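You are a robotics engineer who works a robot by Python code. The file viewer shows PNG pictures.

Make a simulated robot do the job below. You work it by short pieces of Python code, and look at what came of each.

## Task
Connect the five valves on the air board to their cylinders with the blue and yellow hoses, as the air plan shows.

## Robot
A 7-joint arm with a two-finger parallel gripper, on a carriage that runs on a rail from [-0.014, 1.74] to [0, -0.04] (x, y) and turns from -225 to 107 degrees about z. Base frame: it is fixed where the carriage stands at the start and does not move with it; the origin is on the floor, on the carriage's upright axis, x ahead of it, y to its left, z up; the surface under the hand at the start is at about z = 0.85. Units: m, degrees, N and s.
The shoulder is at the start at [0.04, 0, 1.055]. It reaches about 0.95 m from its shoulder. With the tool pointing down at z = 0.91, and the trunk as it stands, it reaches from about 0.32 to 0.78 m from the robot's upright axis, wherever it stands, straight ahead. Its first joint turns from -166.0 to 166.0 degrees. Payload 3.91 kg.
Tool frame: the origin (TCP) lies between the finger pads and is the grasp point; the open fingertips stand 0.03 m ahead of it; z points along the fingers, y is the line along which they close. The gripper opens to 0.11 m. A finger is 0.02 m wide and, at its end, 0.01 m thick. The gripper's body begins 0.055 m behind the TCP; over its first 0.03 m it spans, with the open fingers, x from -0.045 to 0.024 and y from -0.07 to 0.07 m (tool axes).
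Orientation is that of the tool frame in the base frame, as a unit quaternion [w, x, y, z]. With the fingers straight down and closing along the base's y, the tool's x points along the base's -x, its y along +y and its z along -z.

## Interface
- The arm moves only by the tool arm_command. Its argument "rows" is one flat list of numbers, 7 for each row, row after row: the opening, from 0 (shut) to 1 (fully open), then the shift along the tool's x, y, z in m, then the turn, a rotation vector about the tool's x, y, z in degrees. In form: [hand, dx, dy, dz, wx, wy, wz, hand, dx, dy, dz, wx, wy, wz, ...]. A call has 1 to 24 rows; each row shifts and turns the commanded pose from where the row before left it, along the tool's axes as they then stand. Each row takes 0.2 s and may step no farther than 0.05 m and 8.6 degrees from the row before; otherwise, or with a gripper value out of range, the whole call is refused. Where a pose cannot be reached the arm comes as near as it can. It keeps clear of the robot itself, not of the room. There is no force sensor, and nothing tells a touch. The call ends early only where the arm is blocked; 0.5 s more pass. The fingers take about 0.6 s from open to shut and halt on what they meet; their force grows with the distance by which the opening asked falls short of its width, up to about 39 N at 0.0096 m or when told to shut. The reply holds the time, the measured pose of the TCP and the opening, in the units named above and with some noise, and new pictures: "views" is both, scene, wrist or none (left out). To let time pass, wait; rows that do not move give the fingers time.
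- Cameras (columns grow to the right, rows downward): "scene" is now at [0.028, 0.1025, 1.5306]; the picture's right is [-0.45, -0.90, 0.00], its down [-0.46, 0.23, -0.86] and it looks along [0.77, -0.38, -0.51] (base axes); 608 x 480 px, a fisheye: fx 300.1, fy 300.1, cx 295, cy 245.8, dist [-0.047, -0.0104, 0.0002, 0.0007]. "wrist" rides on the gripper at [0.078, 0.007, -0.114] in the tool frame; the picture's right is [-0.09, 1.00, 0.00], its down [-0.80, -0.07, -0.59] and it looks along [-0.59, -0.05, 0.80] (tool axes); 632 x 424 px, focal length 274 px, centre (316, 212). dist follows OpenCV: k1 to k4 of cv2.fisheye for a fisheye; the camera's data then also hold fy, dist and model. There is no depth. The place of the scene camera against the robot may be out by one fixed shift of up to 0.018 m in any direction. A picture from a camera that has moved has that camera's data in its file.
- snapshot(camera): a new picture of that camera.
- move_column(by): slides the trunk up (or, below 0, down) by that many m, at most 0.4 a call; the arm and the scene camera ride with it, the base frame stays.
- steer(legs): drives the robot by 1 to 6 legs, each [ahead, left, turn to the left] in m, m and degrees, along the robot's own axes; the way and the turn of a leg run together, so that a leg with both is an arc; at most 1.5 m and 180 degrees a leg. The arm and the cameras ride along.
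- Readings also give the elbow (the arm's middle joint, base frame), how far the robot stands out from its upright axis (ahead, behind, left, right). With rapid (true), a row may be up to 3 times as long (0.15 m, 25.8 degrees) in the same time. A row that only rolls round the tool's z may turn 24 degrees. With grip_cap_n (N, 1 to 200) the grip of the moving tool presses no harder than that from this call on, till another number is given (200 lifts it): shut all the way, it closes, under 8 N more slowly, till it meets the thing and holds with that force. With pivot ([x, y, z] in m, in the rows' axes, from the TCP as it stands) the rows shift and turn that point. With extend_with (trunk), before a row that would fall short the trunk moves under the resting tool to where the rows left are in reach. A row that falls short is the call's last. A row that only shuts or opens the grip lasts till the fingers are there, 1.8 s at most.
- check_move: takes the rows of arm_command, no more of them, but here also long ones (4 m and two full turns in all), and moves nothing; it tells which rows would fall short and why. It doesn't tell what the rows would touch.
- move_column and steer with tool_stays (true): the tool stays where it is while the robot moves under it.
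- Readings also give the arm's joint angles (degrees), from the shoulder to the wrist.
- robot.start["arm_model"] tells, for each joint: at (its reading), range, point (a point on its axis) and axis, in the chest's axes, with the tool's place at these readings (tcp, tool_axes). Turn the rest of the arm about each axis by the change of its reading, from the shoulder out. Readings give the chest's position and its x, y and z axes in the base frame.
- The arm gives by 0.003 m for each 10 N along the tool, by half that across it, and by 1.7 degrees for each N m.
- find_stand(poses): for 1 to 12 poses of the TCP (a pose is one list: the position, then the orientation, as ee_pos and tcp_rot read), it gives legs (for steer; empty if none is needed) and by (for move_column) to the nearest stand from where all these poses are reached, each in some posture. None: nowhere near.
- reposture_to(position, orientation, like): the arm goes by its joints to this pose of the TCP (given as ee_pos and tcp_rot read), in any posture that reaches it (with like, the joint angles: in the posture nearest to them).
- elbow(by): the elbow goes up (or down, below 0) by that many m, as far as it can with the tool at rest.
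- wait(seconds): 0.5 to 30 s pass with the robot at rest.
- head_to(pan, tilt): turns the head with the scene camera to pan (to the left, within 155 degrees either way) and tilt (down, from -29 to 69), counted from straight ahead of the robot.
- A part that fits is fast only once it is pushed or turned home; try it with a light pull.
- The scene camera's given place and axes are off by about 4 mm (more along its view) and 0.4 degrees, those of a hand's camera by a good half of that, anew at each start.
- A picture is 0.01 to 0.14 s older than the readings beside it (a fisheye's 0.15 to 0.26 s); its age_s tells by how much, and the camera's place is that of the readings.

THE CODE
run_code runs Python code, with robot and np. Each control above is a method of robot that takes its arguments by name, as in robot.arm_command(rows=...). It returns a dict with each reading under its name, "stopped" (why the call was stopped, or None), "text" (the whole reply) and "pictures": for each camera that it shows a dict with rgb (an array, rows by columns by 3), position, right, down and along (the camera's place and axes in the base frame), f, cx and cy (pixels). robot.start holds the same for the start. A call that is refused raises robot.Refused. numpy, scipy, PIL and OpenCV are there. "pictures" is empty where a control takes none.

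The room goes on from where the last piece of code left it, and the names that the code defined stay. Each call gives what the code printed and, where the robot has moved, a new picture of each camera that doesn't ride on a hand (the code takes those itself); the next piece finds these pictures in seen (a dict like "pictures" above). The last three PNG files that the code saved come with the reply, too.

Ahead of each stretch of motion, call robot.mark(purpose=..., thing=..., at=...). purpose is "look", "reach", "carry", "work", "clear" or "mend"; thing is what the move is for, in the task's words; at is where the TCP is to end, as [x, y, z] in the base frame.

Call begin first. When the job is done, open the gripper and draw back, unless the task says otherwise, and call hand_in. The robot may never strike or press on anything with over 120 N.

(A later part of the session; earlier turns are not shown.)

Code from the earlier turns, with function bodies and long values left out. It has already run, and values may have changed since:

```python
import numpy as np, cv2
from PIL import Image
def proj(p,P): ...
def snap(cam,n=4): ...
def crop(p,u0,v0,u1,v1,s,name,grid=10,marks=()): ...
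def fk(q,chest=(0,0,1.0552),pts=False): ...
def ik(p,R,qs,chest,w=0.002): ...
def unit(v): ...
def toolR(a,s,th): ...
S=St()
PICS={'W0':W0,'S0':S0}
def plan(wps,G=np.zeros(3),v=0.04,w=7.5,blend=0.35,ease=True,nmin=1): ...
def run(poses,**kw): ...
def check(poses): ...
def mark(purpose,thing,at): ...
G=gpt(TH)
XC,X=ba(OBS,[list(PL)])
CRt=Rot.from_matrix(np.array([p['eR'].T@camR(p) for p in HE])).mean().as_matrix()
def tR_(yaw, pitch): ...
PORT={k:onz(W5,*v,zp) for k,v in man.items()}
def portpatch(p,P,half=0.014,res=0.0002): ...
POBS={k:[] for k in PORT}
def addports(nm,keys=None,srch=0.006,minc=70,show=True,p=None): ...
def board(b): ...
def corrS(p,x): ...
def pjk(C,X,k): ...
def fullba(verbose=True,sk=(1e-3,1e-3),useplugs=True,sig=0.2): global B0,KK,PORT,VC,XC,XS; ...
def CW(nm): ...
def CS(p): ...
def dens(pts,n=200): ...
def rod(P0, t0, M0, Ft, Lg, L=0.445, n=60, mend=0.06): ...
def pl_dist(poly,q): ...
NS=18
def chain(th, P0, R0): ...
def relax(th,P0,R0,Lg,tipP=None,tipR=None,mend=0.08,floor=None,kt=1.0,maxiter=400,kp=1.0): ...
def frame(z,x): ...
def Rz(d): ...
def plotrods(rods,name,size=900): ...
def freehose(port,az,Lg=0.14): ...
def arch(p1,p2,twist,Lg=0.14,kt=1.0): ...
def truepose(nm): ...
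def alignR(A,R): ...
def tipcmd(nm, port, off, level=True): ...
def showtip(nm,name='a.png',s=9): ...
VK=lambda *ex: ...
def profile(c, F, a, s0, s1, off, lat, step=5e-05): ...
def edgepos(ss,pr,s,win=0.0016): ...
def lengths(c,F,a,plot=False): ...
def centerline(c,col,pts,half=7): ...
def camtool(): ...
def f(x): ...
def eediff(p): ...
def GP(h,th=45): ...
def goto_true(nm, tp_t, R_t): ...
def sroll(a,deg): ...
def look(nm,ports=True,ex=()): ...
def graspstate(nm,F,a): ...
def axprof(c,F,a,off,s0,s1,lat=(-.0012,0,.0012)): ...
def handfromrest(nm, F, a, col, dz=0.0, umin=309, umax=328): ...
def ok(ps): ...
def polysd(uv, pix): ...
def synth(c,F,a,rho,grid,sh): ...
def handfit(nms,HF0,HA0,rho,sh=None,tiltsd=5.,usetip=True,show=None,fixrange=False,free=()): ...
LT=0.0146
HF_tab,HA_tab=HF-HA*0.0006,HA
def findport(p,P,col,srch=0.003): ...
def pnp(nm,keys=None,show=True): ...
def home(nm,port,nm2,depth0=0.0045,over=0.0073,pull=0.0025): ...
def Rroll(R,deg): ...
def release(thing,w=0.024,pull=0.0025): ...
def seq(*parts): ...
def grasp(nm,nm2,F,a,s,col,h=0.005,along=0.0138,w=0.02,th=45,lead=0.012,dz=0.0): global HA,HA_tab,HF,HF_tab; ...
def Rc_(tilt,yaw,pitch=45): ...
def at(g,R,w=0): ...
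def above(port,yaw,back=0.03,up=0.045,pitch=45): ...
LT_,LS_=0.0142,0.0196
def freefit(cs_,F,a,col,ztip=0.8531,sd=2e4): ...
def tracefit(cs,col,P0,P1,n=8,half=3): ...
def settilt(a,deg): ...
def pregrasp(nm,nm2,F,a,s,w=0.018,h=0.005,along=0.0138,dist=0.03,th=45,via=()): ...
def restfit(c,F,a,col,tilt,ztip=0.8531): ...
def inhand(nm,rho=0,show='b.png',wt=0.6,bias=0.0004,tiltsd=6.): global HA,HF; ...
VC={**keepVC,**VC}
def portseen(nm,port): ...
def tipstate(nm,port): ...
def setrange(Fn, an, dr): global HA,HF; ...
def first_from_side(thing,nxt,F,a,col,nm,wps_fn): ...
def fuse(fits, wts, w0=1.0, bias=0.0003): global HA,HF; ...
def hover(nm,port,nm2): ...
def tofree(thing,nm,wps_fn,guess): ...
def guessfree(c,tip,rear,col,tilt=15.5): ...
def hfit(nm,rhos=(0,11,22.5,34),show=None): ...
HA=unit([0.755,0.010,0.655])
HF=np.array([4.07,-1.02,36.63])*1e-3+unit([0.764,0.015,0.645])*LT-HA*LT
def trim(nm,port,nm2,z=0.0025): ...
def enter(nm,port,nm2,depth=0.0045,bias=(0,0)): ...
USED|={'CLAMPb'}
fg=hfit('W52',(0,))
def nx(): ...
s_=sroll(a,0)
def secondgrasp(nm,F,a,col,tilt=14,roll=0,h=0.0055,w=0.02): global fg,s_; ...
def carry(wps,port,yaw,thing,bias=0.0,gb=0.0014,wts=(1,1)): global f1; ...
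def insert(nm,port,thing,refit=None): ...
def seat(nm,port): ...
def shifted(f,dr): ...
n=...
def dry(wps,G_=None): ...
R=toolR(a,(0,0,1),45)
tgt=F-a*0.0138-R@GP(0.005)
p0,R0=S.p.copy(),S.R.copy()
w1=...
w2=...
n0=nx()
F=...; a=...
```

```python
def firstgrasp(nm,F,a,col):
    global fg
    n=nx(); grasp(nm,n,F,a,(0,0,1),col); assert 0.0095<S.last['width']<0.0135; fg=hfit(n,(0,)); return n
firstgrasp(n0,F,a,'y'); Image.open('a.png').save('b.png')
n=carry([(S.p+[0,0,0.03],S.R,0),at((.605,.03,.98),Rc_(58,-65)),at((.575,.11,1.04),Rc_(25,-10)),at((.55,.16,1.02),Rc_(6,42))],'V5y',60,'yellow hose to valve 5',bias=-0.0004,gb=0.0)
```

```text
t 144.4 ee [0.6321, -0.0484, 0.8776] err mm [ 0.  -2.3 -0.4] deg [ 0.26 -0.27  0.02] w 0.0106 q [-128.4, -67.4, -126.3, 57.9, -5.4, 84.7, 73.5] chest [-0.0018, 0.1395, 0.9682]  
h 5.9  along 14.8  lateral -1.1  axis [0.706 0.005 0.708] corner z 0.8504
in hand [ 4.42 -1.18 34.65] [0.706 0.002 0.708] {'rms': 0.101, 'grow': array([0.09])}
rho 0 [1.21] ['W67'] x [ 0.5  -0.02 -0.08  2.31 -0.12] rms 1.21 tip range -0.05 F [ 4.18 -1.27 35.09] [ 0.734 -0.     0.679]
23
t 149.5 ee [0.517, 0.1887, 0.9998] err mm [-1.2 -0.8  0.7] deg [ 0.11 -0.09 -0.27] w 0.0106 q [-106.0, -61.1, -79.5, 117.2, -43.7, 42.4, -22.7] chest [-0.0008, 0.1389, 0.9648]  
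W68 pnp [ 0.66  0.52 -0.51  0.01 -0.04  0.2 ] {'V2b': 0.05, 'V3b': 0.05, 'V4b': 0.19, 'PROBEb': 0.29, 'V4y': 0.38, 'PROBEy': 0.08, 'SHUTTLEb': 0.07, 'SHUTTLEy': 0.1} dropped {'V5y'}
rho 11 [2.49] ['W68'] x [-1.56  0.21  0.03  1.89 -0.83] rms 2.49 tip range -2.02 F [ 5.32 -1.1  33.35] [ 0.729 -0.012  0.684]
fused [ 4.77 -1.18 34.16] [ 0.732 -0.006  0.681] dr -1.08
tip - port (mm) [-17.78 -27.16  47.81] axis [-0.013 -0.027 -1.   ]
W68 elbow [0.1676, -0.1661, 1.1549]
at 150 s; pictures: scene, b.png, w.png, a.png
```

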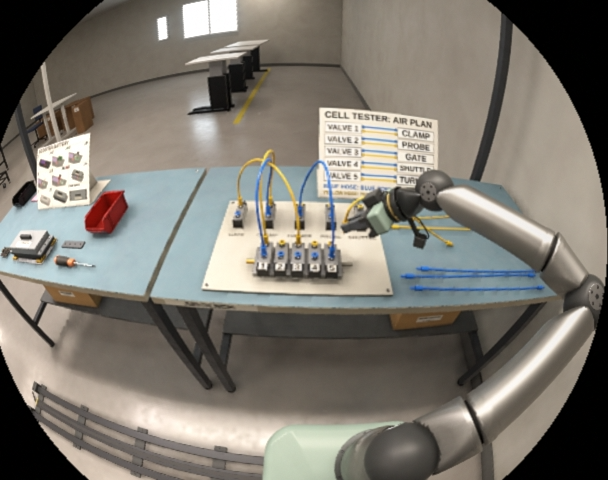

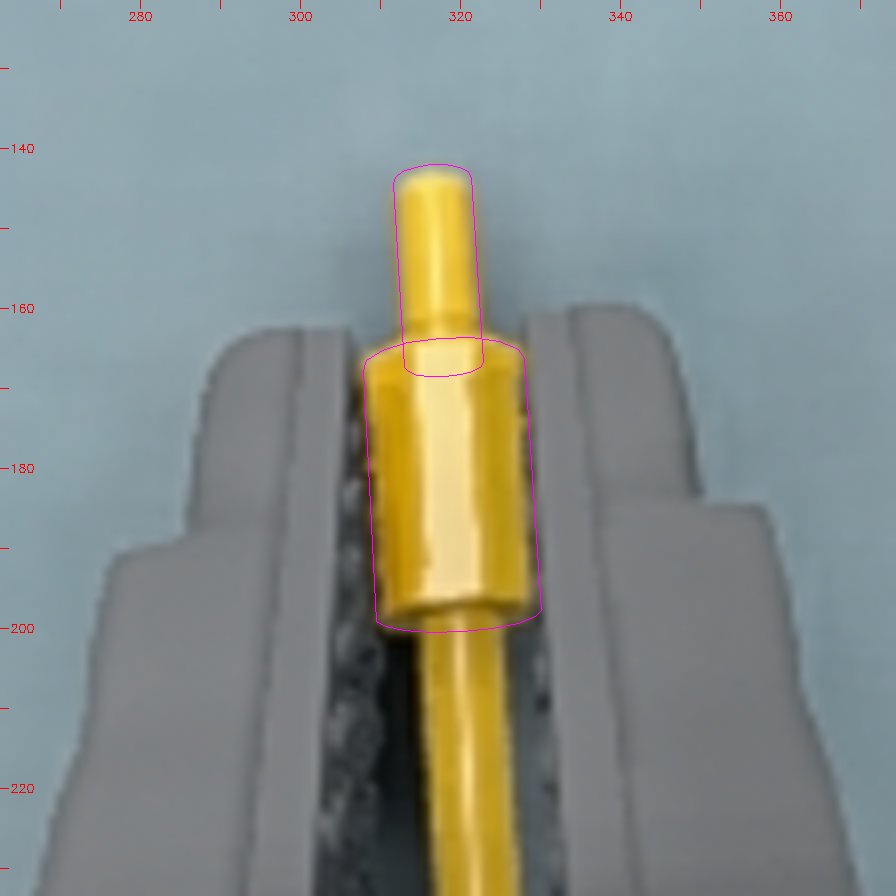

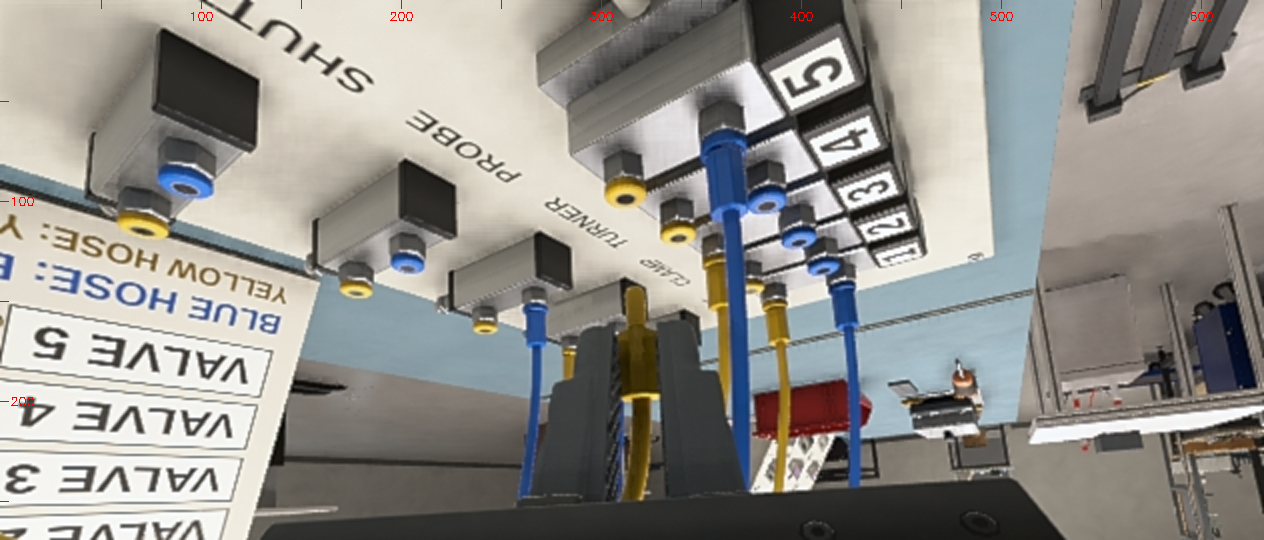

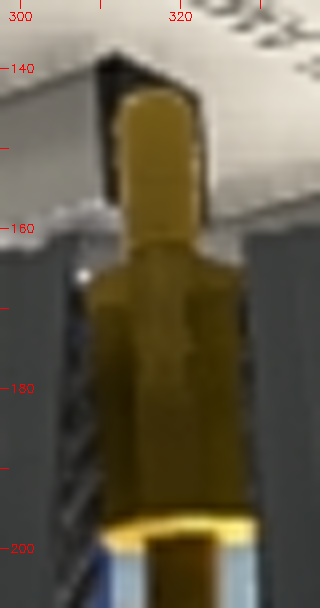

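```python
for nm in ('W68','W61','W46','W47','W62'):
    addports(nm,[k for k in PORT if k not in USED or k=='TURNERb' and nm in('W61','W62') or k=='CLAMPb' and nm in('W46','W47')],srch=0.0015,p=CW(nm))
keepviews={'W0','W1','W2','W3','W5','W6','W7','W8','W16','W20','W21','W26','W27','W33','W34','W39','W40','W46','W53','W54','W61','W62','W68'}
POBS_all={k:list(v) for k,v in POBS.items()}
def elev(nm,k):
    d=PICS[nm]['position']-PORT[k]; return np.degrees(np.arcsin(d[2]/np.linalg.norm(d)))
POBS={k:[o for o in v if o[0] in keepviews and elev(o[0],k)>19] for k,v in POBS.items()}
keepVC=dict(VC); oldXC=XC.copy(); fullba(verbose=True,sk=(0.5,0.5)); VC={**keepVC,**VC}
```

```text
W68 GATEb:- | V2b:[0.1 0. ] c99 | V2y:- | V3b:[-0.  -0.1] c99 | TURNERy:- | V4b:[-0.1 -0.2] c96 | PROBEb:[0.5 0.4] c95 | V4y:[-0.1 -0.6] c97 | PROBEy:[0.2 0. ] c97 | SHUTTLEb:[0.1 0. ] c96 | V5y:[-0.2 -0.7] c98 | SHUTTLEy:[-0.1  0. ] c98
W61 GATEb:- | V2b:[ 0.1 -0.1] c97 | V2y:[ 0.3 -0.5] c95 | V3b:[-0.1  0.1] c96 | TURNERb:[0.  0.3] c98 | TURNERy:[0.  0.3] c99 | V4b:[-0.1  0. ] c97 | V4y:[ 0.3 -0.2] c98
W46 GATEb:- | V2b:- | CLAMPb:[0.  0.3] c98 | V2y:[ 0.2 -0.2] c98 | TURNERy:[0. 0.] c99
W47 GATEb:- | CLAMPb:[0.1 0.4] c96 | V2y:[ 0.2 -0.2] c91 | TURNERy:[0.1 0. ] c99
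W62 GATEb:- | V2b:- | V2y:- | V3b:- | TURNERb:[-0.  -0.1] c96 | TURNERy:[0.1 0. ] c98 | PROBEb:[-0.  0.] c97 | V4y:- | PROBEy:[-0.  0.] c98
W0 10 rms 0.12 max 0.25 [ 0.25 -0.07  0.01  0.05  0.    0.06]
W1 7 rms 0.07 max 0.14 [-0.05  0.13  0.05 -0.02 -0.04  0.02]
W16 6 rms 0.12 max 0.27 [ 0.22  0.01 -0.24  0.03  0.06 -0.07]
W2 7 rms 0.07 max 0.17 [ 0.69  0.14 -0.25 -0.02  0.11  0.02]
W20 2 rms 0.10 max 0.18 [ 0.46  0.33  0.25 -0.06  0.05  0.02]
W21 3 rms 0.08 max 0.12 [-0.85  0.37 -0.04 -0.01  0.02 -0.06]
W26 9 rms 0.06 max 0.16 [ 0.4  -0.26  0.08 -0.01  0.03  0.03]
W27 6 rms 0.06 max 0.12 [ 0.33 -0.29 -0.39  0.01  0.01  0.04]
W3 4 rms 0.10 max 0.21 [ 0.07 -0.08  0.13 -0.01  0.02 -0.11]
W33 3 rms 0.07 max 0.13 [-0.2   0.18  0.12 -0.01 -0.04 -0.02]
W34 4 rms 0.19 max 0.37 [ 0.15  0.56  0.24 -0.01  0.05  0.08]
W39 8 rms 0.04 max 0.08 [-0.24  0.26 -0.02 -0.05 -0.05 -0.04]
W40 3 rms 0.03 max 0.06 [ 0.77  0.52  0.26 -0.06  0.07  0.02]
W46 3 rms 0.04 max 0.07 [-0.16  0.28  0.18 -0.02 -0.02 -0.01]
W5 21 rms 0.06 max 0.19 [-0.29 -0.15  0.05  0.02 -0.04  0.06]
W53 9 rms 0.06 max 0.14 [-0.24 -0.12 -0.6  -0.01  0.02 -0.12]
W54 6 rms 0.06 max 0.10 [-1.3  -0.35  0.11 -0.01 -0.06 -0.09]
W6 8 rms 0.08 max 0.18 [-0.58 -0.29  0.19  0.04 -0.11 -0.05]
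W61 7 rms 0.09 max 0.20 [ 0.06 -1.55  0.01  0.07 -0.07  0.02]
W62 4 rms 0.07 max 0.16 [-0.09 -0.96 -0.63  0.05  0.02  0.02]
W68 9 rms 0.08 max 0.16 [ 0.46  0.27 -0.18  0.01 -0.02  0.08]
W7 9 rms 0.06 max 0.18 [-0.47 -0.34 -0.24  0.05 -0.04  0.01]
W8 10 rms 0.04 max 0.09 [-0.01  0.26  0.74 -0.04  0.    0.02]
S5 rms 0.15
S0 rms 0.20
plug z [0.8564 0.8564 0.8563 0.8564 0.8565 0.8564 0.8564 0.8601]
XC [-0.69 -1.09 -1.61 -0.03 -0.15 -0.08] [0.26 0.37 0.33 0.04 0.05 0.03] K [-0.02 -0.  ] XS [ 2.96  2.44 -6.63 -0.29  0.01  0.29 -9.87  0.48 -1.8 ] 
B [  0.41 504.59 313.17 911.42  39.97  39.92 668.64 314.5  903.28  88.05  45.95] [0.05 0.18 0.2  0.36 0.05 0.07 0.21 0.24 0.36 0.1  0.1 ] cost 137.36125930154665 366
at 150 s; pictures: none, as the robot has not moved
```

```python
dXC=CRt@(XC-oldXC)[:3]*1e-3; HF=HF+dXC; HF_tab=HF_tab+dXC; print(dXC*1e3)
fg=hfit('W67',(0,)); f1=hfit('W68',(0,)); fuse([fg[:2],f1[:2]],[1,1],bias=-0.0003)
n=insert('W68','V5y','yellow hose into valve 5',refit=lambda f2:fuse([fg[:2],f1[:2],f2[:2]],[1,.6,.6],bias=-0.0002))
```

```text
[0.27273284 0.22881285 0.10066989]
rho 0 [1.21] ['W67'] x [ 0.51 -0.07 -0.07  2.29 -0.12] rms 1.21 tip range -0.05 F [ 4.41 -1.03 35.17] [ 0.734 -0.     0.679]
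rho 0 [2.47] ['W68'] x [-1.35  0.16  0.04  2.11 -0.76] rms 2.47 tip range -1.87 F [ 5.45 -0.86 33.62] [ 0.732 -0.011  0.681]
fused [ 4.93 -0.95 34.4 ] [ 0.733 -0.006  0.68 ] dr -0.93
tip - port (mm) [-17.7  -26.56  47.83] axis [-0.012 -0.028 -1.   ]
t 150.8 ee [0.5364, 0.2145, 0.9562] err mm [ 1.  -0.4  0.1] deg [-0.02  0.01 -0.2 ] w 0.0106 q [-111.4, -62.7, -86.4, 118.2, -49.0, 35.2, -20.4] chest [-0.0007, 0.1391, 0.9653]  
W69 pnp [ 0.57 -0.32 -0.78  0.02 -0.04 -0.  ] {'V2b': 0.1, 'V3b': 0.14, 'TURNERy': 0.29, 'V4b': 0.05, 'PROBEb': 0.12, 'V4y': 0.19, 'PROBEy': 0.03, 'SHUTTLEb': 0.34, 'V5y': 0.25, 'SHUTTLEy': 0.09} dropped {'V2y'}
tip - port (mm) [ 0.23 -1.56  4.84] axis [-0.001 -0.005 -1.   ]
rho 11 [2.94] ['W69'] x [ 0.07 -0.14  0.22  0.99 -0.2 ] rms 2.94 tip range -0.18 F [ 4.54 -0.73 34.75] [ 0.718 -0.002  0.696]
fused [ 4.74 -0.9  34.61] [ 0.729 -0.004  0.684] dr -0.59
tip - port (mm) [ 0.35 -1.21  4.84] axis [-0.     0.001 -1.   ]
tip - port (mm) [ 0.35 -1.21  4.84] axis [-0.     0.001 -1.   ]
tip - port (mm) [ 0.35 -1.21  4.84] axis [-0.     0.001 -1.   ]
t 151.6 ee [0.5353, 0.2147, 0.9504] err mm [ 0.2 -1.4  3.6] deg [ 0.16 -0.3  -0.22] w 0.0106 q [-111.6, -62.8, -87.3, 118.7, -49.6, 33.9, -20.3] chest [-0.002, 0.1406, 0.9651]  
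W70 pnp [ 0.15  0.44 -0.47 -0.   -0.02  0.01] {'V2b': 0.36, 'V2y': 0.27, 'V3b': 0.21, 'TURNERy': 0.27, 'V4b': 0.06, 'PROBEy': 0.07, 'SHUTTLEb': 0.09, 'SHUTTLEy': 0.13} dropped {'PROBEb'}
tip - port (mm) [ 0.21 -0.05 -1.27] axis [ 0.004  0.005 -1.   ]
NOT IN W70
at 152 s; pictures: scene, b.png
```

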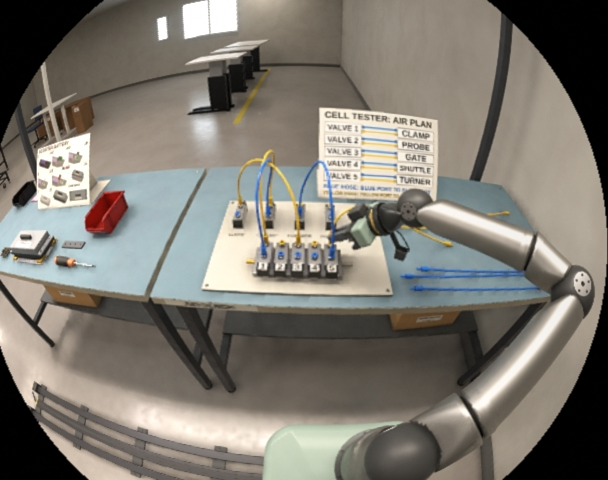

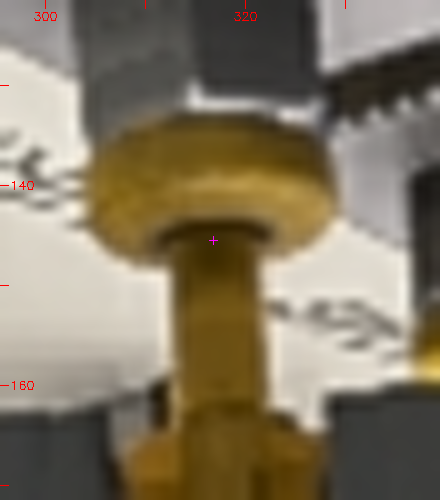

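```python
run([(S.p+[0,0,-0.003],S.R,0)]); n=nx(); c=look(n,ex=('V5y',)); d,_=tipstate(n,'V5y'); crop(c,296,122,340,172,10,'b.png',marks=[proj(c,PORT['V5y'])])
if d[2]<-0.003:
    n3=nx(); d=home(n,'V5y',n3,depth0=0.0075-0.001); print(n3)
    if d[2]<-0.0125: USED.add('V5y')
```

```text
t 152.1 ee [0.5359, 0.2139, 0.9469] err mm [ 0.8 -2.2  3.1] deg [-0.02  0.01 -0.2 ] w 0.0106 q [-111.8, -62.9, -87.9, 118.7, -49.8, 33.8, -20.3] chest [-0.002, 0.1405, 0.965]  
W71 pnp [ 0.81 -0.5   0.11  0.03  0.03  0.04] {'V2b': 0.36, 'V3b': 0.03, 'V4b': 0.12, 'PROBEb': 0.12, 'PROBEy': 0.03, 'SHUTTLEb': 0.46, 'SHUTTLEy': 0.13} dropped {'V2y'}
tip - port (mm) [ 0.05 -0.43 -5.78] axis [-0.001  0.001 -1.   ]
t 153.9 ee [0.5353, 0.215, 0.939] err mm [ 0.2 -1.1 -0.3] deg [-0.28  0.03 -0.31] w 0.0106 q [-111.9, -62.7, -88.8, 119.2, -50.4, 32.9, -20.2] chest [-0.0005, 0.1408, 0.9637]  
W72 pnp [-0.04 -0.3  -1.2   0.05 -0.06  0.02] {'V3b': 0.03, 'V4b': 0.05, 'PROBEb': 0.03, 'PROBEy': 0.12, 'SHUTTLEy': 0.08} dropped {'SHUTTLEb'}
tip - port (mm) [ -0.13  -0.37 -13.68] axis [-0.001 -0.003 -1.   ]
seat vs in-hand estimate: range +0.27 mm [-0.36  0.06  0.12]
W72
at 154 s; pictures: scene, b.png, a.png
```

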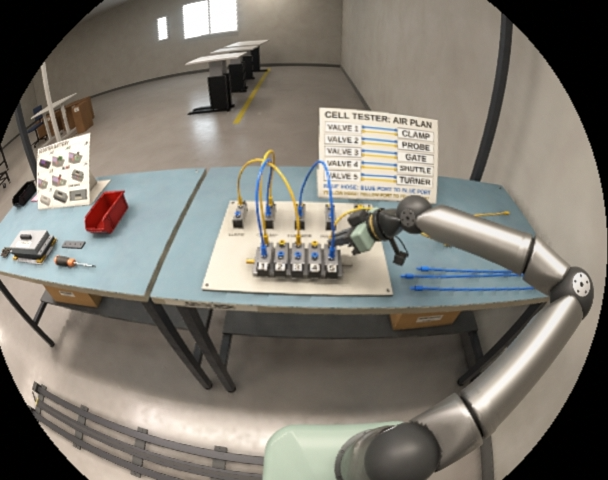

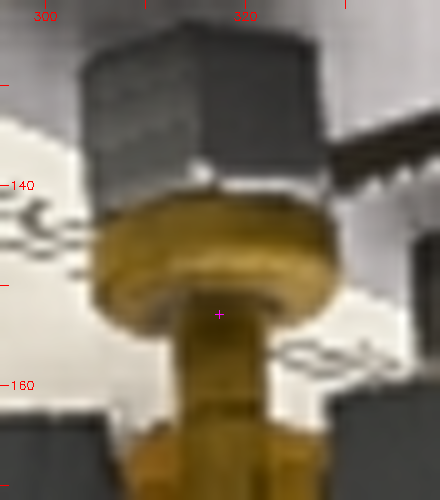

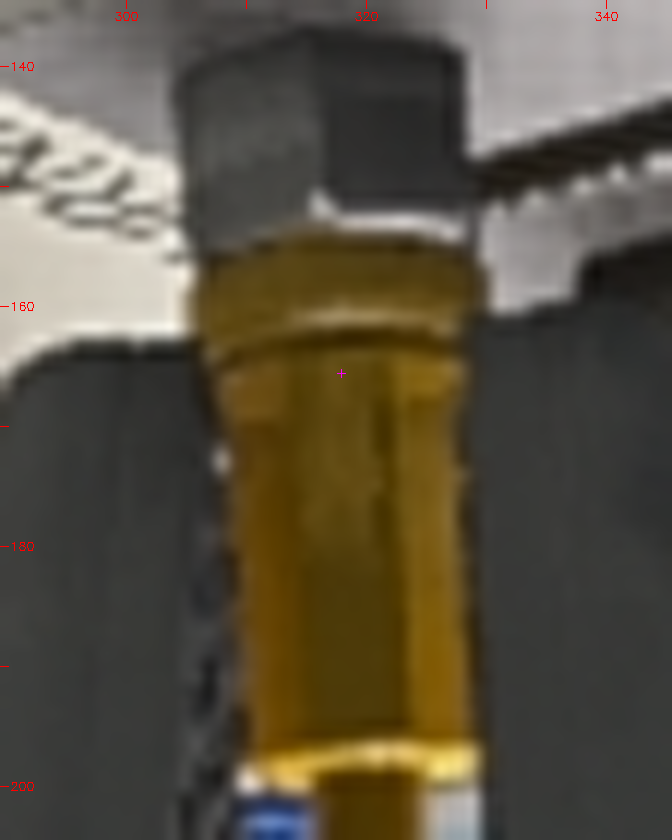

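```python
n0=nx()
c=tofree('yellow hose',n0,lambda p0,R0:[(p0+[-0.024,-0.04,0.03],R0,0.026),(np.array([0.485,0.11,1.07]),tR_(68,28),0.028),(np.array([0.53,0.02,1.08]),tR_(85,2),0.028),(np.array([0.60,-0.07,1.0]),tR_(98,-22),0.028)],[0.61,-0.12,0.885]); print(n0)
```

```text
14
t 154.7 ee [0.5348, 0.2167, 0.9384] err mm [-0.3  0.6  1.6] deg [-0.06  0.28 -0.17] w 0.024 q [-112.1, -62.9, -89.0, 119.2, -50.3, 32.7, -20.2] chest [-0.0007, 0.1408, 0.9642]  
t 157.6 ee [0.5993, -0.0706, 1.0022] err mm [-0.7 -0.6  2.2] deg [ 0.02 -0.04 -0.14] w 0.0279 q [-123.3, -54.2, -98.5, 81.8, -74.7, 93.0, -76.5] chest [-0.0008, 0.1409, 0.9639]  
W73
at 158 s; pictures: scene, w.png, a.png
```

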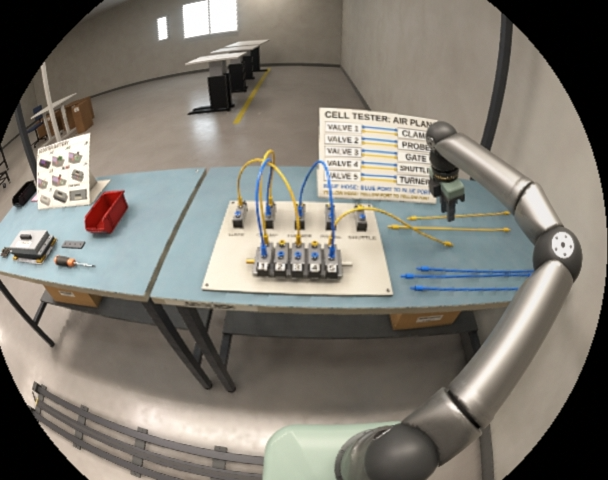

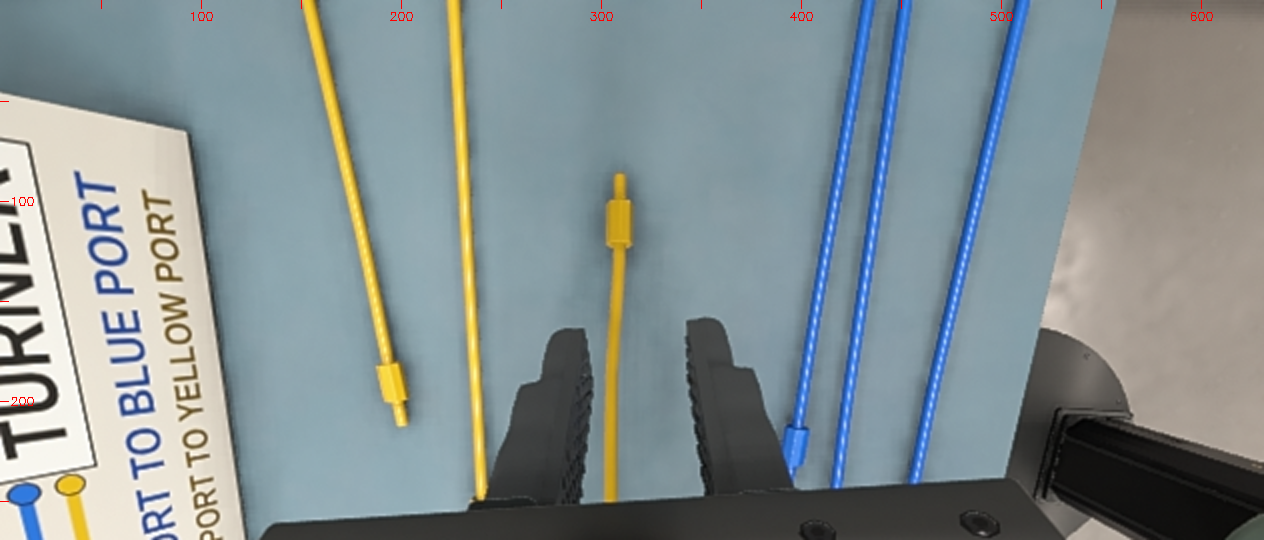

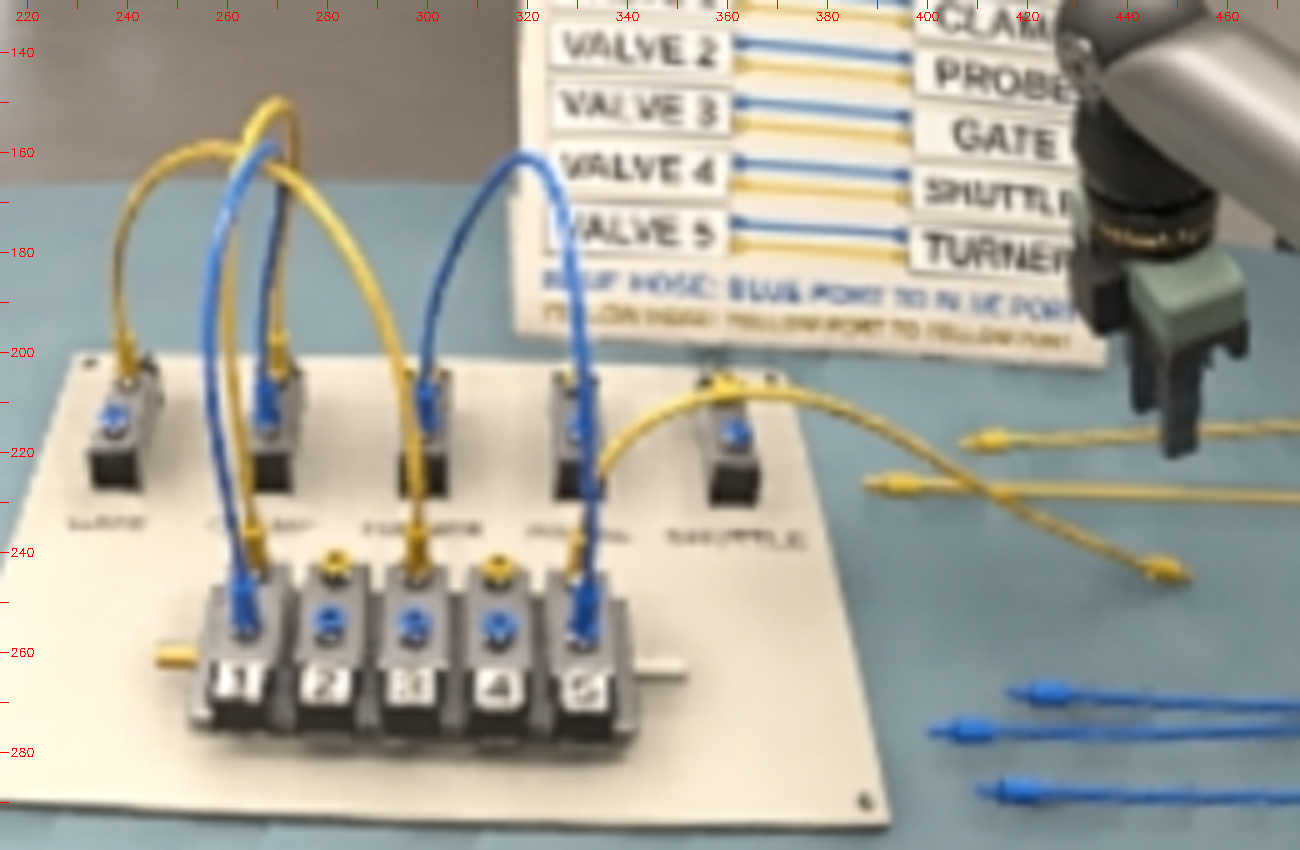

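```python
F,a=guessfree(c,(309.7,87.5),(309.3,124),'y',15)
n=secondgrasp(n0,F,a,'y',tilt=15); Image.open('a.png').save('b.png')
assert 0.0095<S.last['width']<0.0135
n=carry([(S.p+s_*0.03,S.R,0),at((.625,-.05,.97),tR_(95,-10)),at((.675,.07,1.03),tR_(94,20)),at((.712,.20,1.02),tR_(92,40))],'TURNERy',92,'yellow hose to the TURNER cylinder',gb=0.0004,bias=0.0002)
```

```text
[ 0.6154 -0.1378  0.8568] [ 0.055 -0.964 -0.259] {'rms': 0.073, 'grow': array([0.14])}
t 158.9 ee [0.6171, -0.1173, 0.9145] err mm [ 0.6 -1.2  0.2] deg [ 0.31 -0.14  0.21] w 0.0212 q [-126.0, -60.2, -107.8, 82.6, -86.0, 88.3, -69.5] chest [-0.0008, 0.1408, 0.9641]  
[ 0.6158 -0.1378  0.8568] [ 0.055 -0.964 -0.259] {'rms': 0.065, 'grow': array([0.11])}
t 160.5 ee [0.6132, -0.1182, 0.8838] err mm [-1.  -2.6 -1. ] deg [ 0.35  0.37 -0.19] w 0.0111 q [-126.0, -61.9, -109.4, 84.5, -87.3, 87.0, -67.1] chest [-0.0007, 0.1408, 0.9641]  
h 5.7  along 13.6  lateral -2.0  axis [ 0.709 -0.008  0.705] corner z 0.8548
in hand [ 4.74 -1.29 35.1 ] [ 0.709 -0.028  0.705] {'rms': 0.094, 'grow': array([-0.32])}
rho 11 [0.86] ['W75'] x [ 0.94 -0.05 -0.04  3.16 -0.44] rms 0.86 tip range +0.17 F [ 4.27 -1.36 35.91] [ 0.747 -0.035  0.664]
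13
t 163.7 ee [0.7146, 0.2627, 0.9927] err mm [-0.1 -0.7  1.7] deg [ 0.33  0.24 -0.24] w 0.0111 q [-152.6, -76.0, -86.9, 51.0, -39.5, 82.2, -65.6] chest [-0.0009, 0.14, 0.9691]  
W76 pnp [ 0.8   0.26  0.79 -0.03  0.01  0.03] {'V2y': 0.11, 'V3b': 0.11, 'TURNERy': 0.05, 'V4y': 0.06} dropped {'V2b'}
rho 11 [2.81] ['W76'] x [-1.28  0.06 -0.09  2.85  0.34] rms 2.81 tip range -1.97 F [ 5.38 -1.34 33.98] [ 0.743 -0.022  0.669]
fused [ 4.7  -1.36 35.29] [ 0.745 -0.029  0.666] dr -0.52
tip - port (mm) [ -1.96 -30.52  48.22] axis [ 0.025 -0.046 -0.999]
W76 elbow [0.3833, 0.0013, 1.0594]
at 164 s; pictures: scene, b.png, w.png, a.png
```

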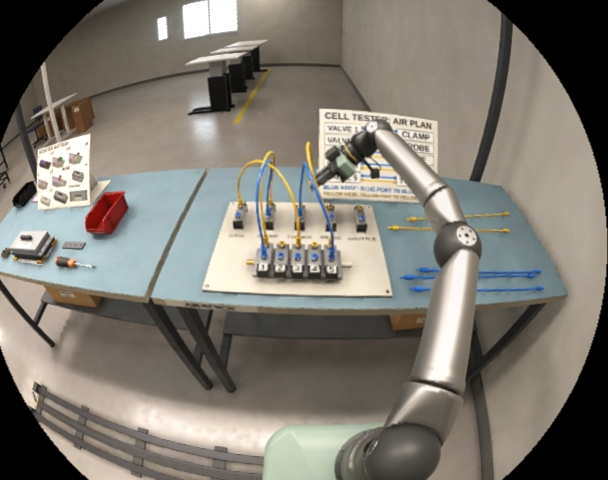

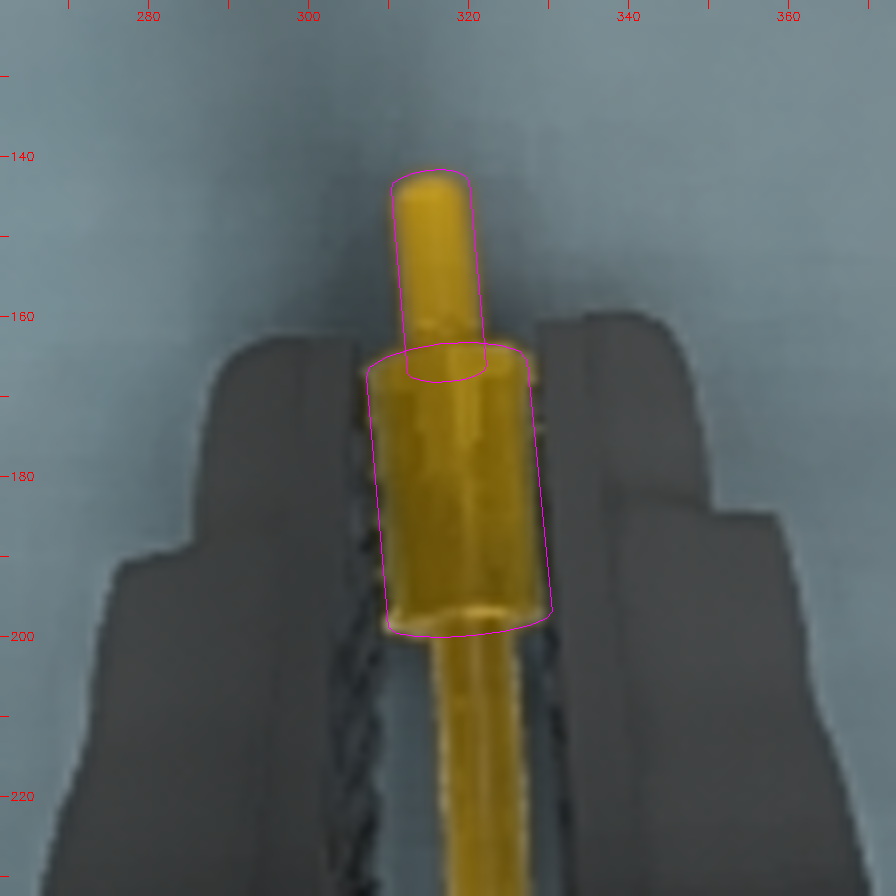

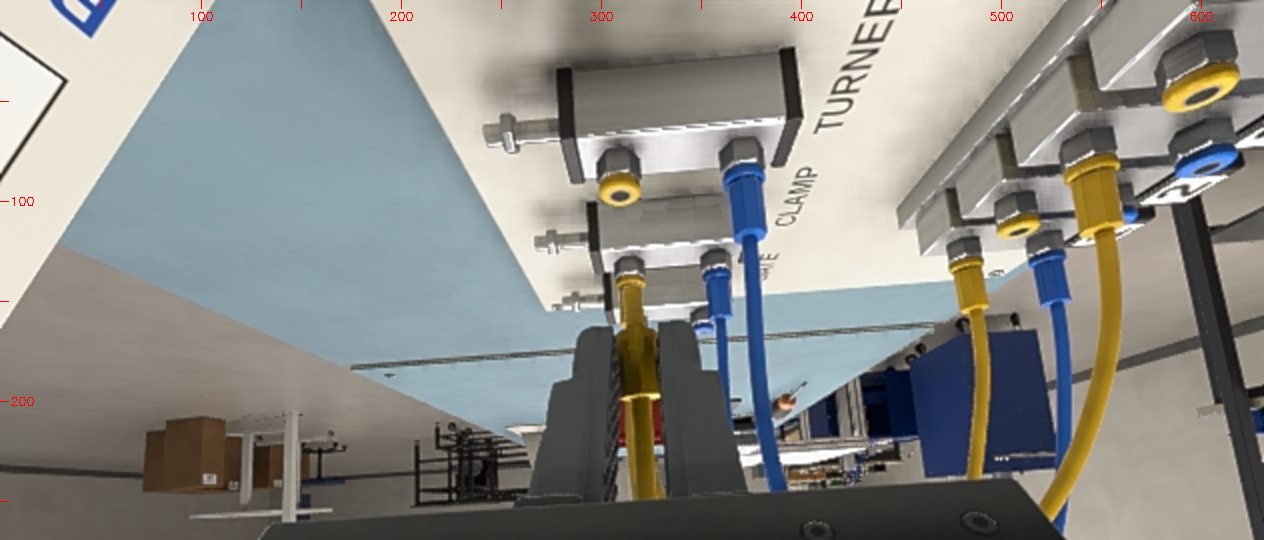

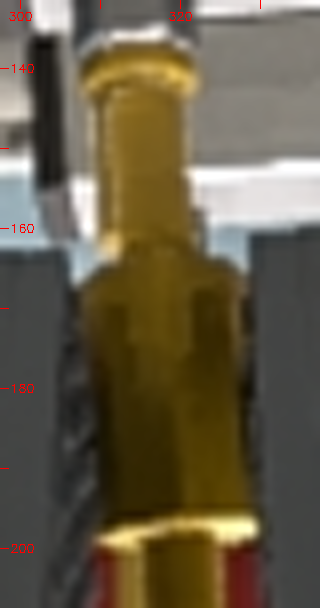

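```python
n=insert('W76','TURNERy','yellow hose into the TURNER cylinder',refit=lambda f2:fuse([shifted(fg,-0.0004),shifted(f2,0.0006)],[1,1],bias=0))
print(n, USED)
```

```text
tip - port (mm) [ -1.96 -30.52  48.22] axis [ 0.025 -0.046 -0.999]
t 165.1 ee [0.7172, 0.2917, 0.9475] err mm [-0.5 -0.3  0.2] deg [ 0.16 -0.05  0.04] w 0.0111 q [-154.2, -76.9, -94.5, 52.5, -32.4, 76.1, -68.8] chest [-0.0014, 0.1392, 0.9668]  
W77 pnp [0.47 0.29 0.32 0.01 0.05 0.02] {'V2y': 0.02, 'TURNERy': 0.1, 'PROBEy': 0.12} dropped 
tip - port (mm) [ 0.78 -0.67  4.  ] axis [ 0.005 -0.005 -1.   ]
rho 11 [2.53] ['W77'] x [-3.32  0.2  -0.07  2.34  0.11] rms 2.53 tip range -3.89 F [ 6.43 -1.24 32.23] [ 0.737 -0.026  0.675]
fused [ 5.09 -1.33 34.69] [ 0.742 -0.031  0.67 ] dr -1.15
tip - port (mm) [ 0.8  -1.31  4.11] axis [ 0.006 -0.    -1.   ]
tip - port (mm) [ 0.8  -1.31  4.11] axis [ 0.006 -0.    -1.   ]
t 165.5 ee [0.7163, 0.2927, 0.9474] err mm [-0.6 -0.6  1.7] deg [ 0.01 -0.05  0.05] w 0.0111 q [-154.0, -76.9, -94.5, 53.0, -32.5, 75.7, -68.6] chest [-0.0013, 0.1392, 0.9668]  
W78 pnp [-0.09  0.03 -0.37  0.02  0.03  0.01] {'V2y': 0.04, 'TURNERy': 0.14, 'PROBEy': 0.08} dropped 
tip - port (mm) [-0.14 -0.11  3.26] axis [ 0.007 -0.001 -1.   ]
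tip - port (mm) [-0.14 -0.11  3.26] axis [ 0.007 -0.001 -1.   ]
tip - port (mm) [-0.14 -0.11  3.26] axis [ 0.007 -0.001 -1.   ]
t 166.4 ee [0.7168, 0.2926, 0.9406] err mm [-0.2 -0.8  2.6] deg [ 0.09 -0.13  0.01] w 0.0111 q [-153.8, -77.4, -94.6, 53.5, -32.7, 75.1, -68.9] chest [-0.0013, 0.1392, 0.9668]  
W79 pnp [ 0.58  0.   -0.12  0.    0.02  0.01] {'PROBEb': 0.02, 'PROBEy': 0.04} dropped 
tip - port (mm) [ 0.4  -0.07 -2.94] axis [ 0.01   0.001 -1.   ]
t 168.1 ee [0.7169, 0.2927, 0.9297] err mm [-0.1 -0.7 -1.8] deg [0.12 0.05 0.01] w 0.0111 q [-153.9, -76.3, -98.5, 53.9, -29.0, 73.6, -70.7] chest [-0.0014, 0.1395, 0.9655]  
W80 pnp [ 0.59  0.03  0.4  -0.03 -0.09  0.04] {'V2y': 0.09, 'PROBEb': 0.12, 'PROBEy': 0.12} dropped 
tip - port (mm) [  0.48  -0.24 -13.68] axis [ 0.006 -0.    -1.   ]
seat vs in-hand estimate: range +0.18 mm [-0.29  0.39  0.07]
last W80 tab->true -0.34
W80 {'V1b', 'V3y', 'CLAMPb', 'CLAMPy', 'V5b', 'GATEy', 'V1y', 'TURNERy', 'TURNERb', 'V5y'}
at 168 s; pictures: scene, b.png, a.png
```

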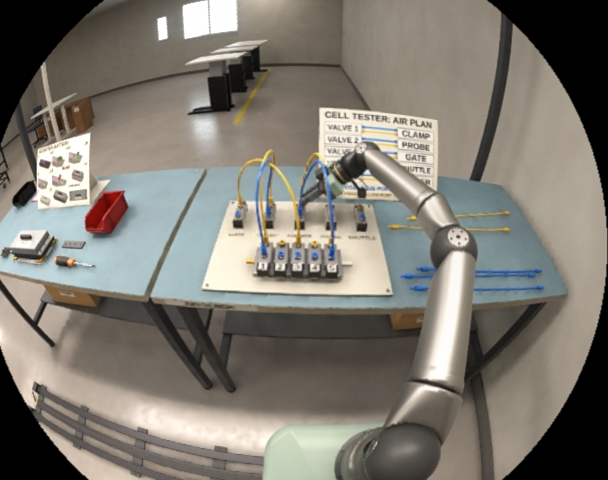

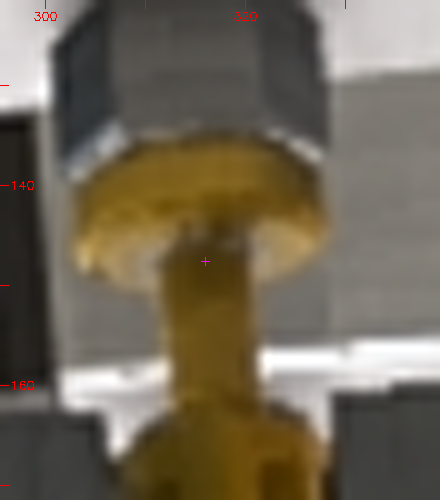

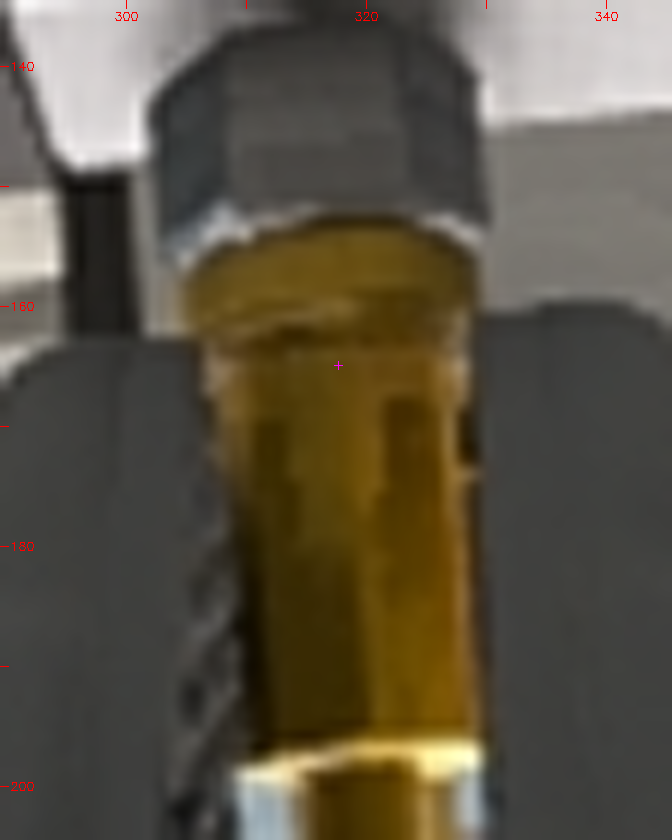

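```python
print(G, GP(0.005), HF, HA, LT, LT_, LS_, NS)
c=snap('scene',4); PICS['S80']=c; crop(c,200,130,570,310,4,'a.png')
```

```text
[-0.00575736  0.          0.02575736] [-0.00546447 -0.0005      0.02596447] [ 0.00508839 -0.00132825  0.0346929 ] [ 0.74196896 -0.03094276  0.6697198 ] 0.0146 0.0142 0.0196 18
at 168 s; pictures: a.png
```

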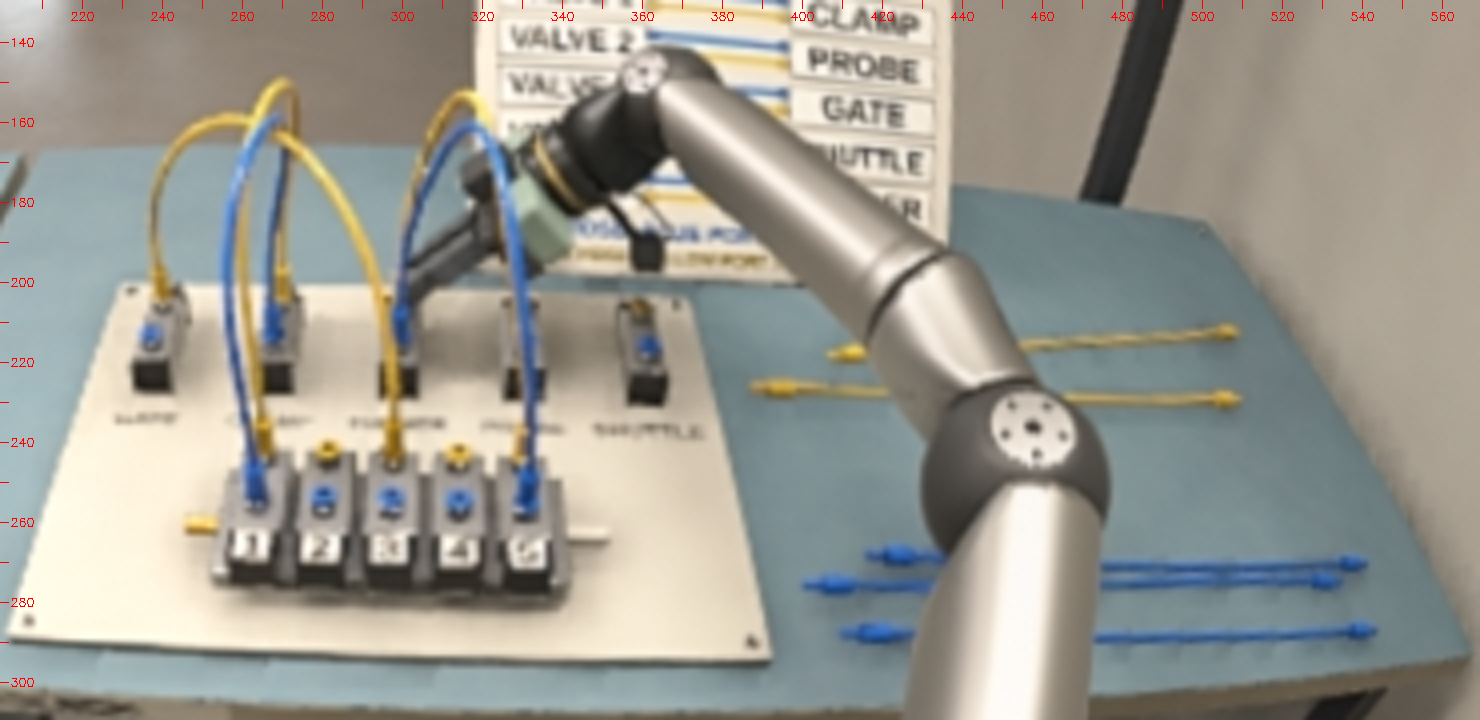

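```python
AR={}
for k,(p1,p2,tw) in dict(A3y=('V3y','GATEy',272),A1y=('V1y','CLAMPy',186),A1b=('V1b','CLAMPb',186),A5b=('V5b','TURNERb',232),A5y=('V5y','TURNERy',232)).items():
    AR[k]=arch(p1,p2,tw); print(k,AR[k][:,2].max().round(3))
def overlay(c,rods,box,s,name):
    im=crop(c,*box,s,None,grid=0)
    for P in rods:
        for p in P:
            u,v=proj(c,p); cv2.circle(im,(int((u-box[0]+.5)*s),int((v-box[1]+.5)*s)),2,(255,0,0),-1)
    Image.fromarray(im).save(name)
overlay(CS(PICS['S80']),AR.values(),(215,130,385,300),6,'a.png')
def dens(P,n=6): 
    t=np.linspace(0,len(P)-1,n*len(P)); return np.stack([np.interp(t,np.arange(len(P)),P[:,j]) for j in range(3)],1)
def boxd(Q,lo,hi):
    d=np.maximum(np.array(lo)-Q,Q-np.array(hi)); return np.linalg.norm(np.maximum(d,0),axis=1)+np.minimum(d.max(1),0)
def segd(Q,a,b):
    t=np.clip((Q-a)@(b-a)/((b-a)@(b-a)),0,1); return np.linalg.norm(Q-a-t[:,None]*(b-a),axis=1)
def clear(p,R,w,rods,q=None):
    out=[]
    for k,P in rods.items():
        P=dens(P); Q=(P-p)@R; hw=max(w,0.011)/2
        ds=dict(fing=np.minimum(boxd(Q,[-.01,hw,-.055],[.01,hw+.014,.03]),boxd(Q,[-.01,-hw-.014,-.055],[.01,-hw,.03])),body=boxd(Q,[-.045,-.07,-.085],[.024,.07,-.055]),wrist=segd(Q,np.array([0,0,-.115]),np.array([0,0,-.26]))-.045,cam=boxd(Q,[.055,-.02,-.14],[.1,.034,-.1]))
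        if q is not None:
            J=fk(q,S.last['chest position'],True)[1]; ds['fore']=segd(P,J[3],J[5])-.05
        n=min(ds,key=lambda n:ds[n].min()); out.append((round(float(ds[n].min()-0.003)*1e3),k,n))
    return sorted(out)[:2]
def dry2(wps,rods=None,start=None,every=2,q=None):
    rods=AR if rods is None else rods; sv=(S.p,S.R,S.w)
    if start: S.p,S.R,S.w=start
    ps=plan(wps,G,v=0.045,w=8.3); S.p,S.R,S.w=sv; q=np.array(S.last['joint angles'] if q is None else q); ch=S.last['chest position']
    for i,(p_,R_,w_) in enumerate(ps):
        q,e=ik(p_,R_,q,ch,w=0.02)
        if i%every==every-1 or i==len(ps)-1: print(i,p_.round(3),q.round(0),round(e,1),clear(p_,R_,w_,rods,q))
    return ps,q
F=np.array([0.681,0.038,0.8563]); a=unit(np.array([-0.075,0.997,0])); R=toolR(a,(0,0,1),45); tgt=F-a*0.0138-R@GP(0.005); p0,R0=S.p.copy(),S.R.copy()
wf=lambda p0,R0,R:[(p0+[0.004,-0.05,0.022],R0,0.026),(np.array([.71,.14,1.0]),Rroll(R0,38),0.026),(np.array([.69,.02,.98]),Rroll(R,-65),0.024)]
ps,q=dry2(wf(p0,R0,R)+[(tgt+[0,0,0.033]-a*0.01,R,0.021)]); check(ps)
HFs=HF.copy()
ps2,q2=dry2([(tgt+[0,0,0.03],R,0),at((0.69,0.09,0.96),Rc_(58,-65)),at((0.695,0.15,0.99),Rc_(25,-15)),at((0.69,0.195,0.985),Rc_(6,22)),above('PROBEy',35)],start=(tgt,R,0),q=q)
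```

```text
A3y 1.092
A1y 1.111
A1b 1.112
A5b 1.109
A5y 1.107
1 [0.72  0.235 0.957] [-151.  -75.  -98.   49.  -27.   80.  -70.] 0.0 [(51, 'A5y', 'fing'), (56, 'A5b', 'fing')]
3 [0.715 0.188 0.978] [-148.  -73. -100.   47.  -24.   85.  -57.] 0.0 [(98, 'A5y', 'fing'), (99, 'A5b', 'fing')]
5 [0.71  0.148 0.992] [-147.  -71. -102.   44.  -21.   89.  -43.] 0.0 [(132, 'A5y', 'body'), (137, 'A5b', 'fing')]
7 [0.705 0.117 0.995] [-145.  -70. -105.   43.  -19.   91.  -30.] 0.0 [(151, 'A5y', 'fing'), (166, 'A5b', 'fing')]
9 [0.7   0.09  0.992] [-144.  -69. -107.   42.  -17.   93.  -16.] 0.0 [(164, 'A5y', 'fing'), (191, 'A5b', 'fing')]
11 [0.696 0.064 0.987] [-143.  -69. -110.   40.  -16.   95.   -3.] 0.0 [(181, 'A5y', 'fing'), (211, 'A5b', 'fing')]
13 [0.693 0.041 0.982] [-143.  -69. -113.   38.  -14.   97.   11.] 0.0 [(199, 'A5y', 'fing'), (228, 'A5b', 'fing')]
15 [0.69  0.024 0.972] [-142.  -70. -116.   36.  -13.   98.   24.] 0.0 [(216, 'A5y', 'fing'), (243, 'A5b', 'fing')]
17 [0.688 0.014 0.959] [-142.  -70. -118.   37.  -11.   98.   38.] 0.0 [(230, 'A5y', 'fing'), (256, 'A5b', 'fing')]
19 [0.686 0.009 0.942] [-141.  -70. -121.   38.  -10.   96.   53.] 0.0 [(234, 'A5y', 'fing'), (255, 'A5b', 'fing')]
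21 [0.685 0.004 0.925] [-141.  -71. -123.   39.   -9.   95.   67.] 0.0 [(234, 'A5y', 'fing'), (255, 'A5b', 'fing')]
23 [ 0.684 -0.     0.912] [-140.  -71. -124.   40.   -8.   94.   78.] 0.0 [(236, 'A5y', 'fing'), (257, 'A5b', 'fing')]
24 every row is in reach
1 [0.683 0.026 0.925] [-138.  -65. -122.   53.  -12.   83.   79.] 0.0 [(210, 'A5y', 'cam'), (229, 'A5b', 'cam')]
3 [0.682 0.059 0.958] [-136.  -54. -121.   67.  -19.   69.   81.] 0.0 [(145, 'A5y', 'cam'), (164, 'A5b', 'cam')]
5 [0.68  0.089 0.981] [-135.  -47. -119.   78.  -28.   57.   82.] 0.0 [(93, 'A5y', 'cam'), (111, 'A5b', 'cam')]
7 [0.678 0.11  0.992] [-135.  -41. -118.   86.  -35.   48.   78.] 0.0 [(58, 'A5y', 'cam'), (78, 'A5b', 'cam')]
9 [0.676 0.127 0.998] [-134.  -38. -118.   93.  -42.   38.   72.] 0.0 [(29, 'A5y', 'cam'), (47, 'A5b', 'cam')]
11 [0.674 0.143 1.002] [-133.  -34. -119.   98.  -49.   28.   66.] 0.0 [(18, 'A5y', 'cam'), (27, 'A5b', 'cam')]
13 [0.672 0.158 1.003] [-132.  -34. -117.  102.  -55.   22.   57.] 0.0 [(28, 'A5b', 'cam'), (30, 'A5y', 'cam')]
15 [0.67  0.172 1.   ] [-128.  -39. -110.  102.  -58.   22.   41.] 0.0 [(23, 'A5y', 'body'), (45, 'A5b', 'cam')]
17 [0.67  0.187 0.997] [-126.  -47. -103.  101.  -60.   26.   23.] 0.0 [(17, 'A5y', 'body'), (51, 'A5b', 'body')]
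19 [0.673 0.199 0.991] [-127.  -54.  -99.   98.  -59.   34.    7.] 0.0 [(20, 'A5y', 'body'), (52, 'A5b', 'body')]
at 168 s; pictures: scene, a.png
```

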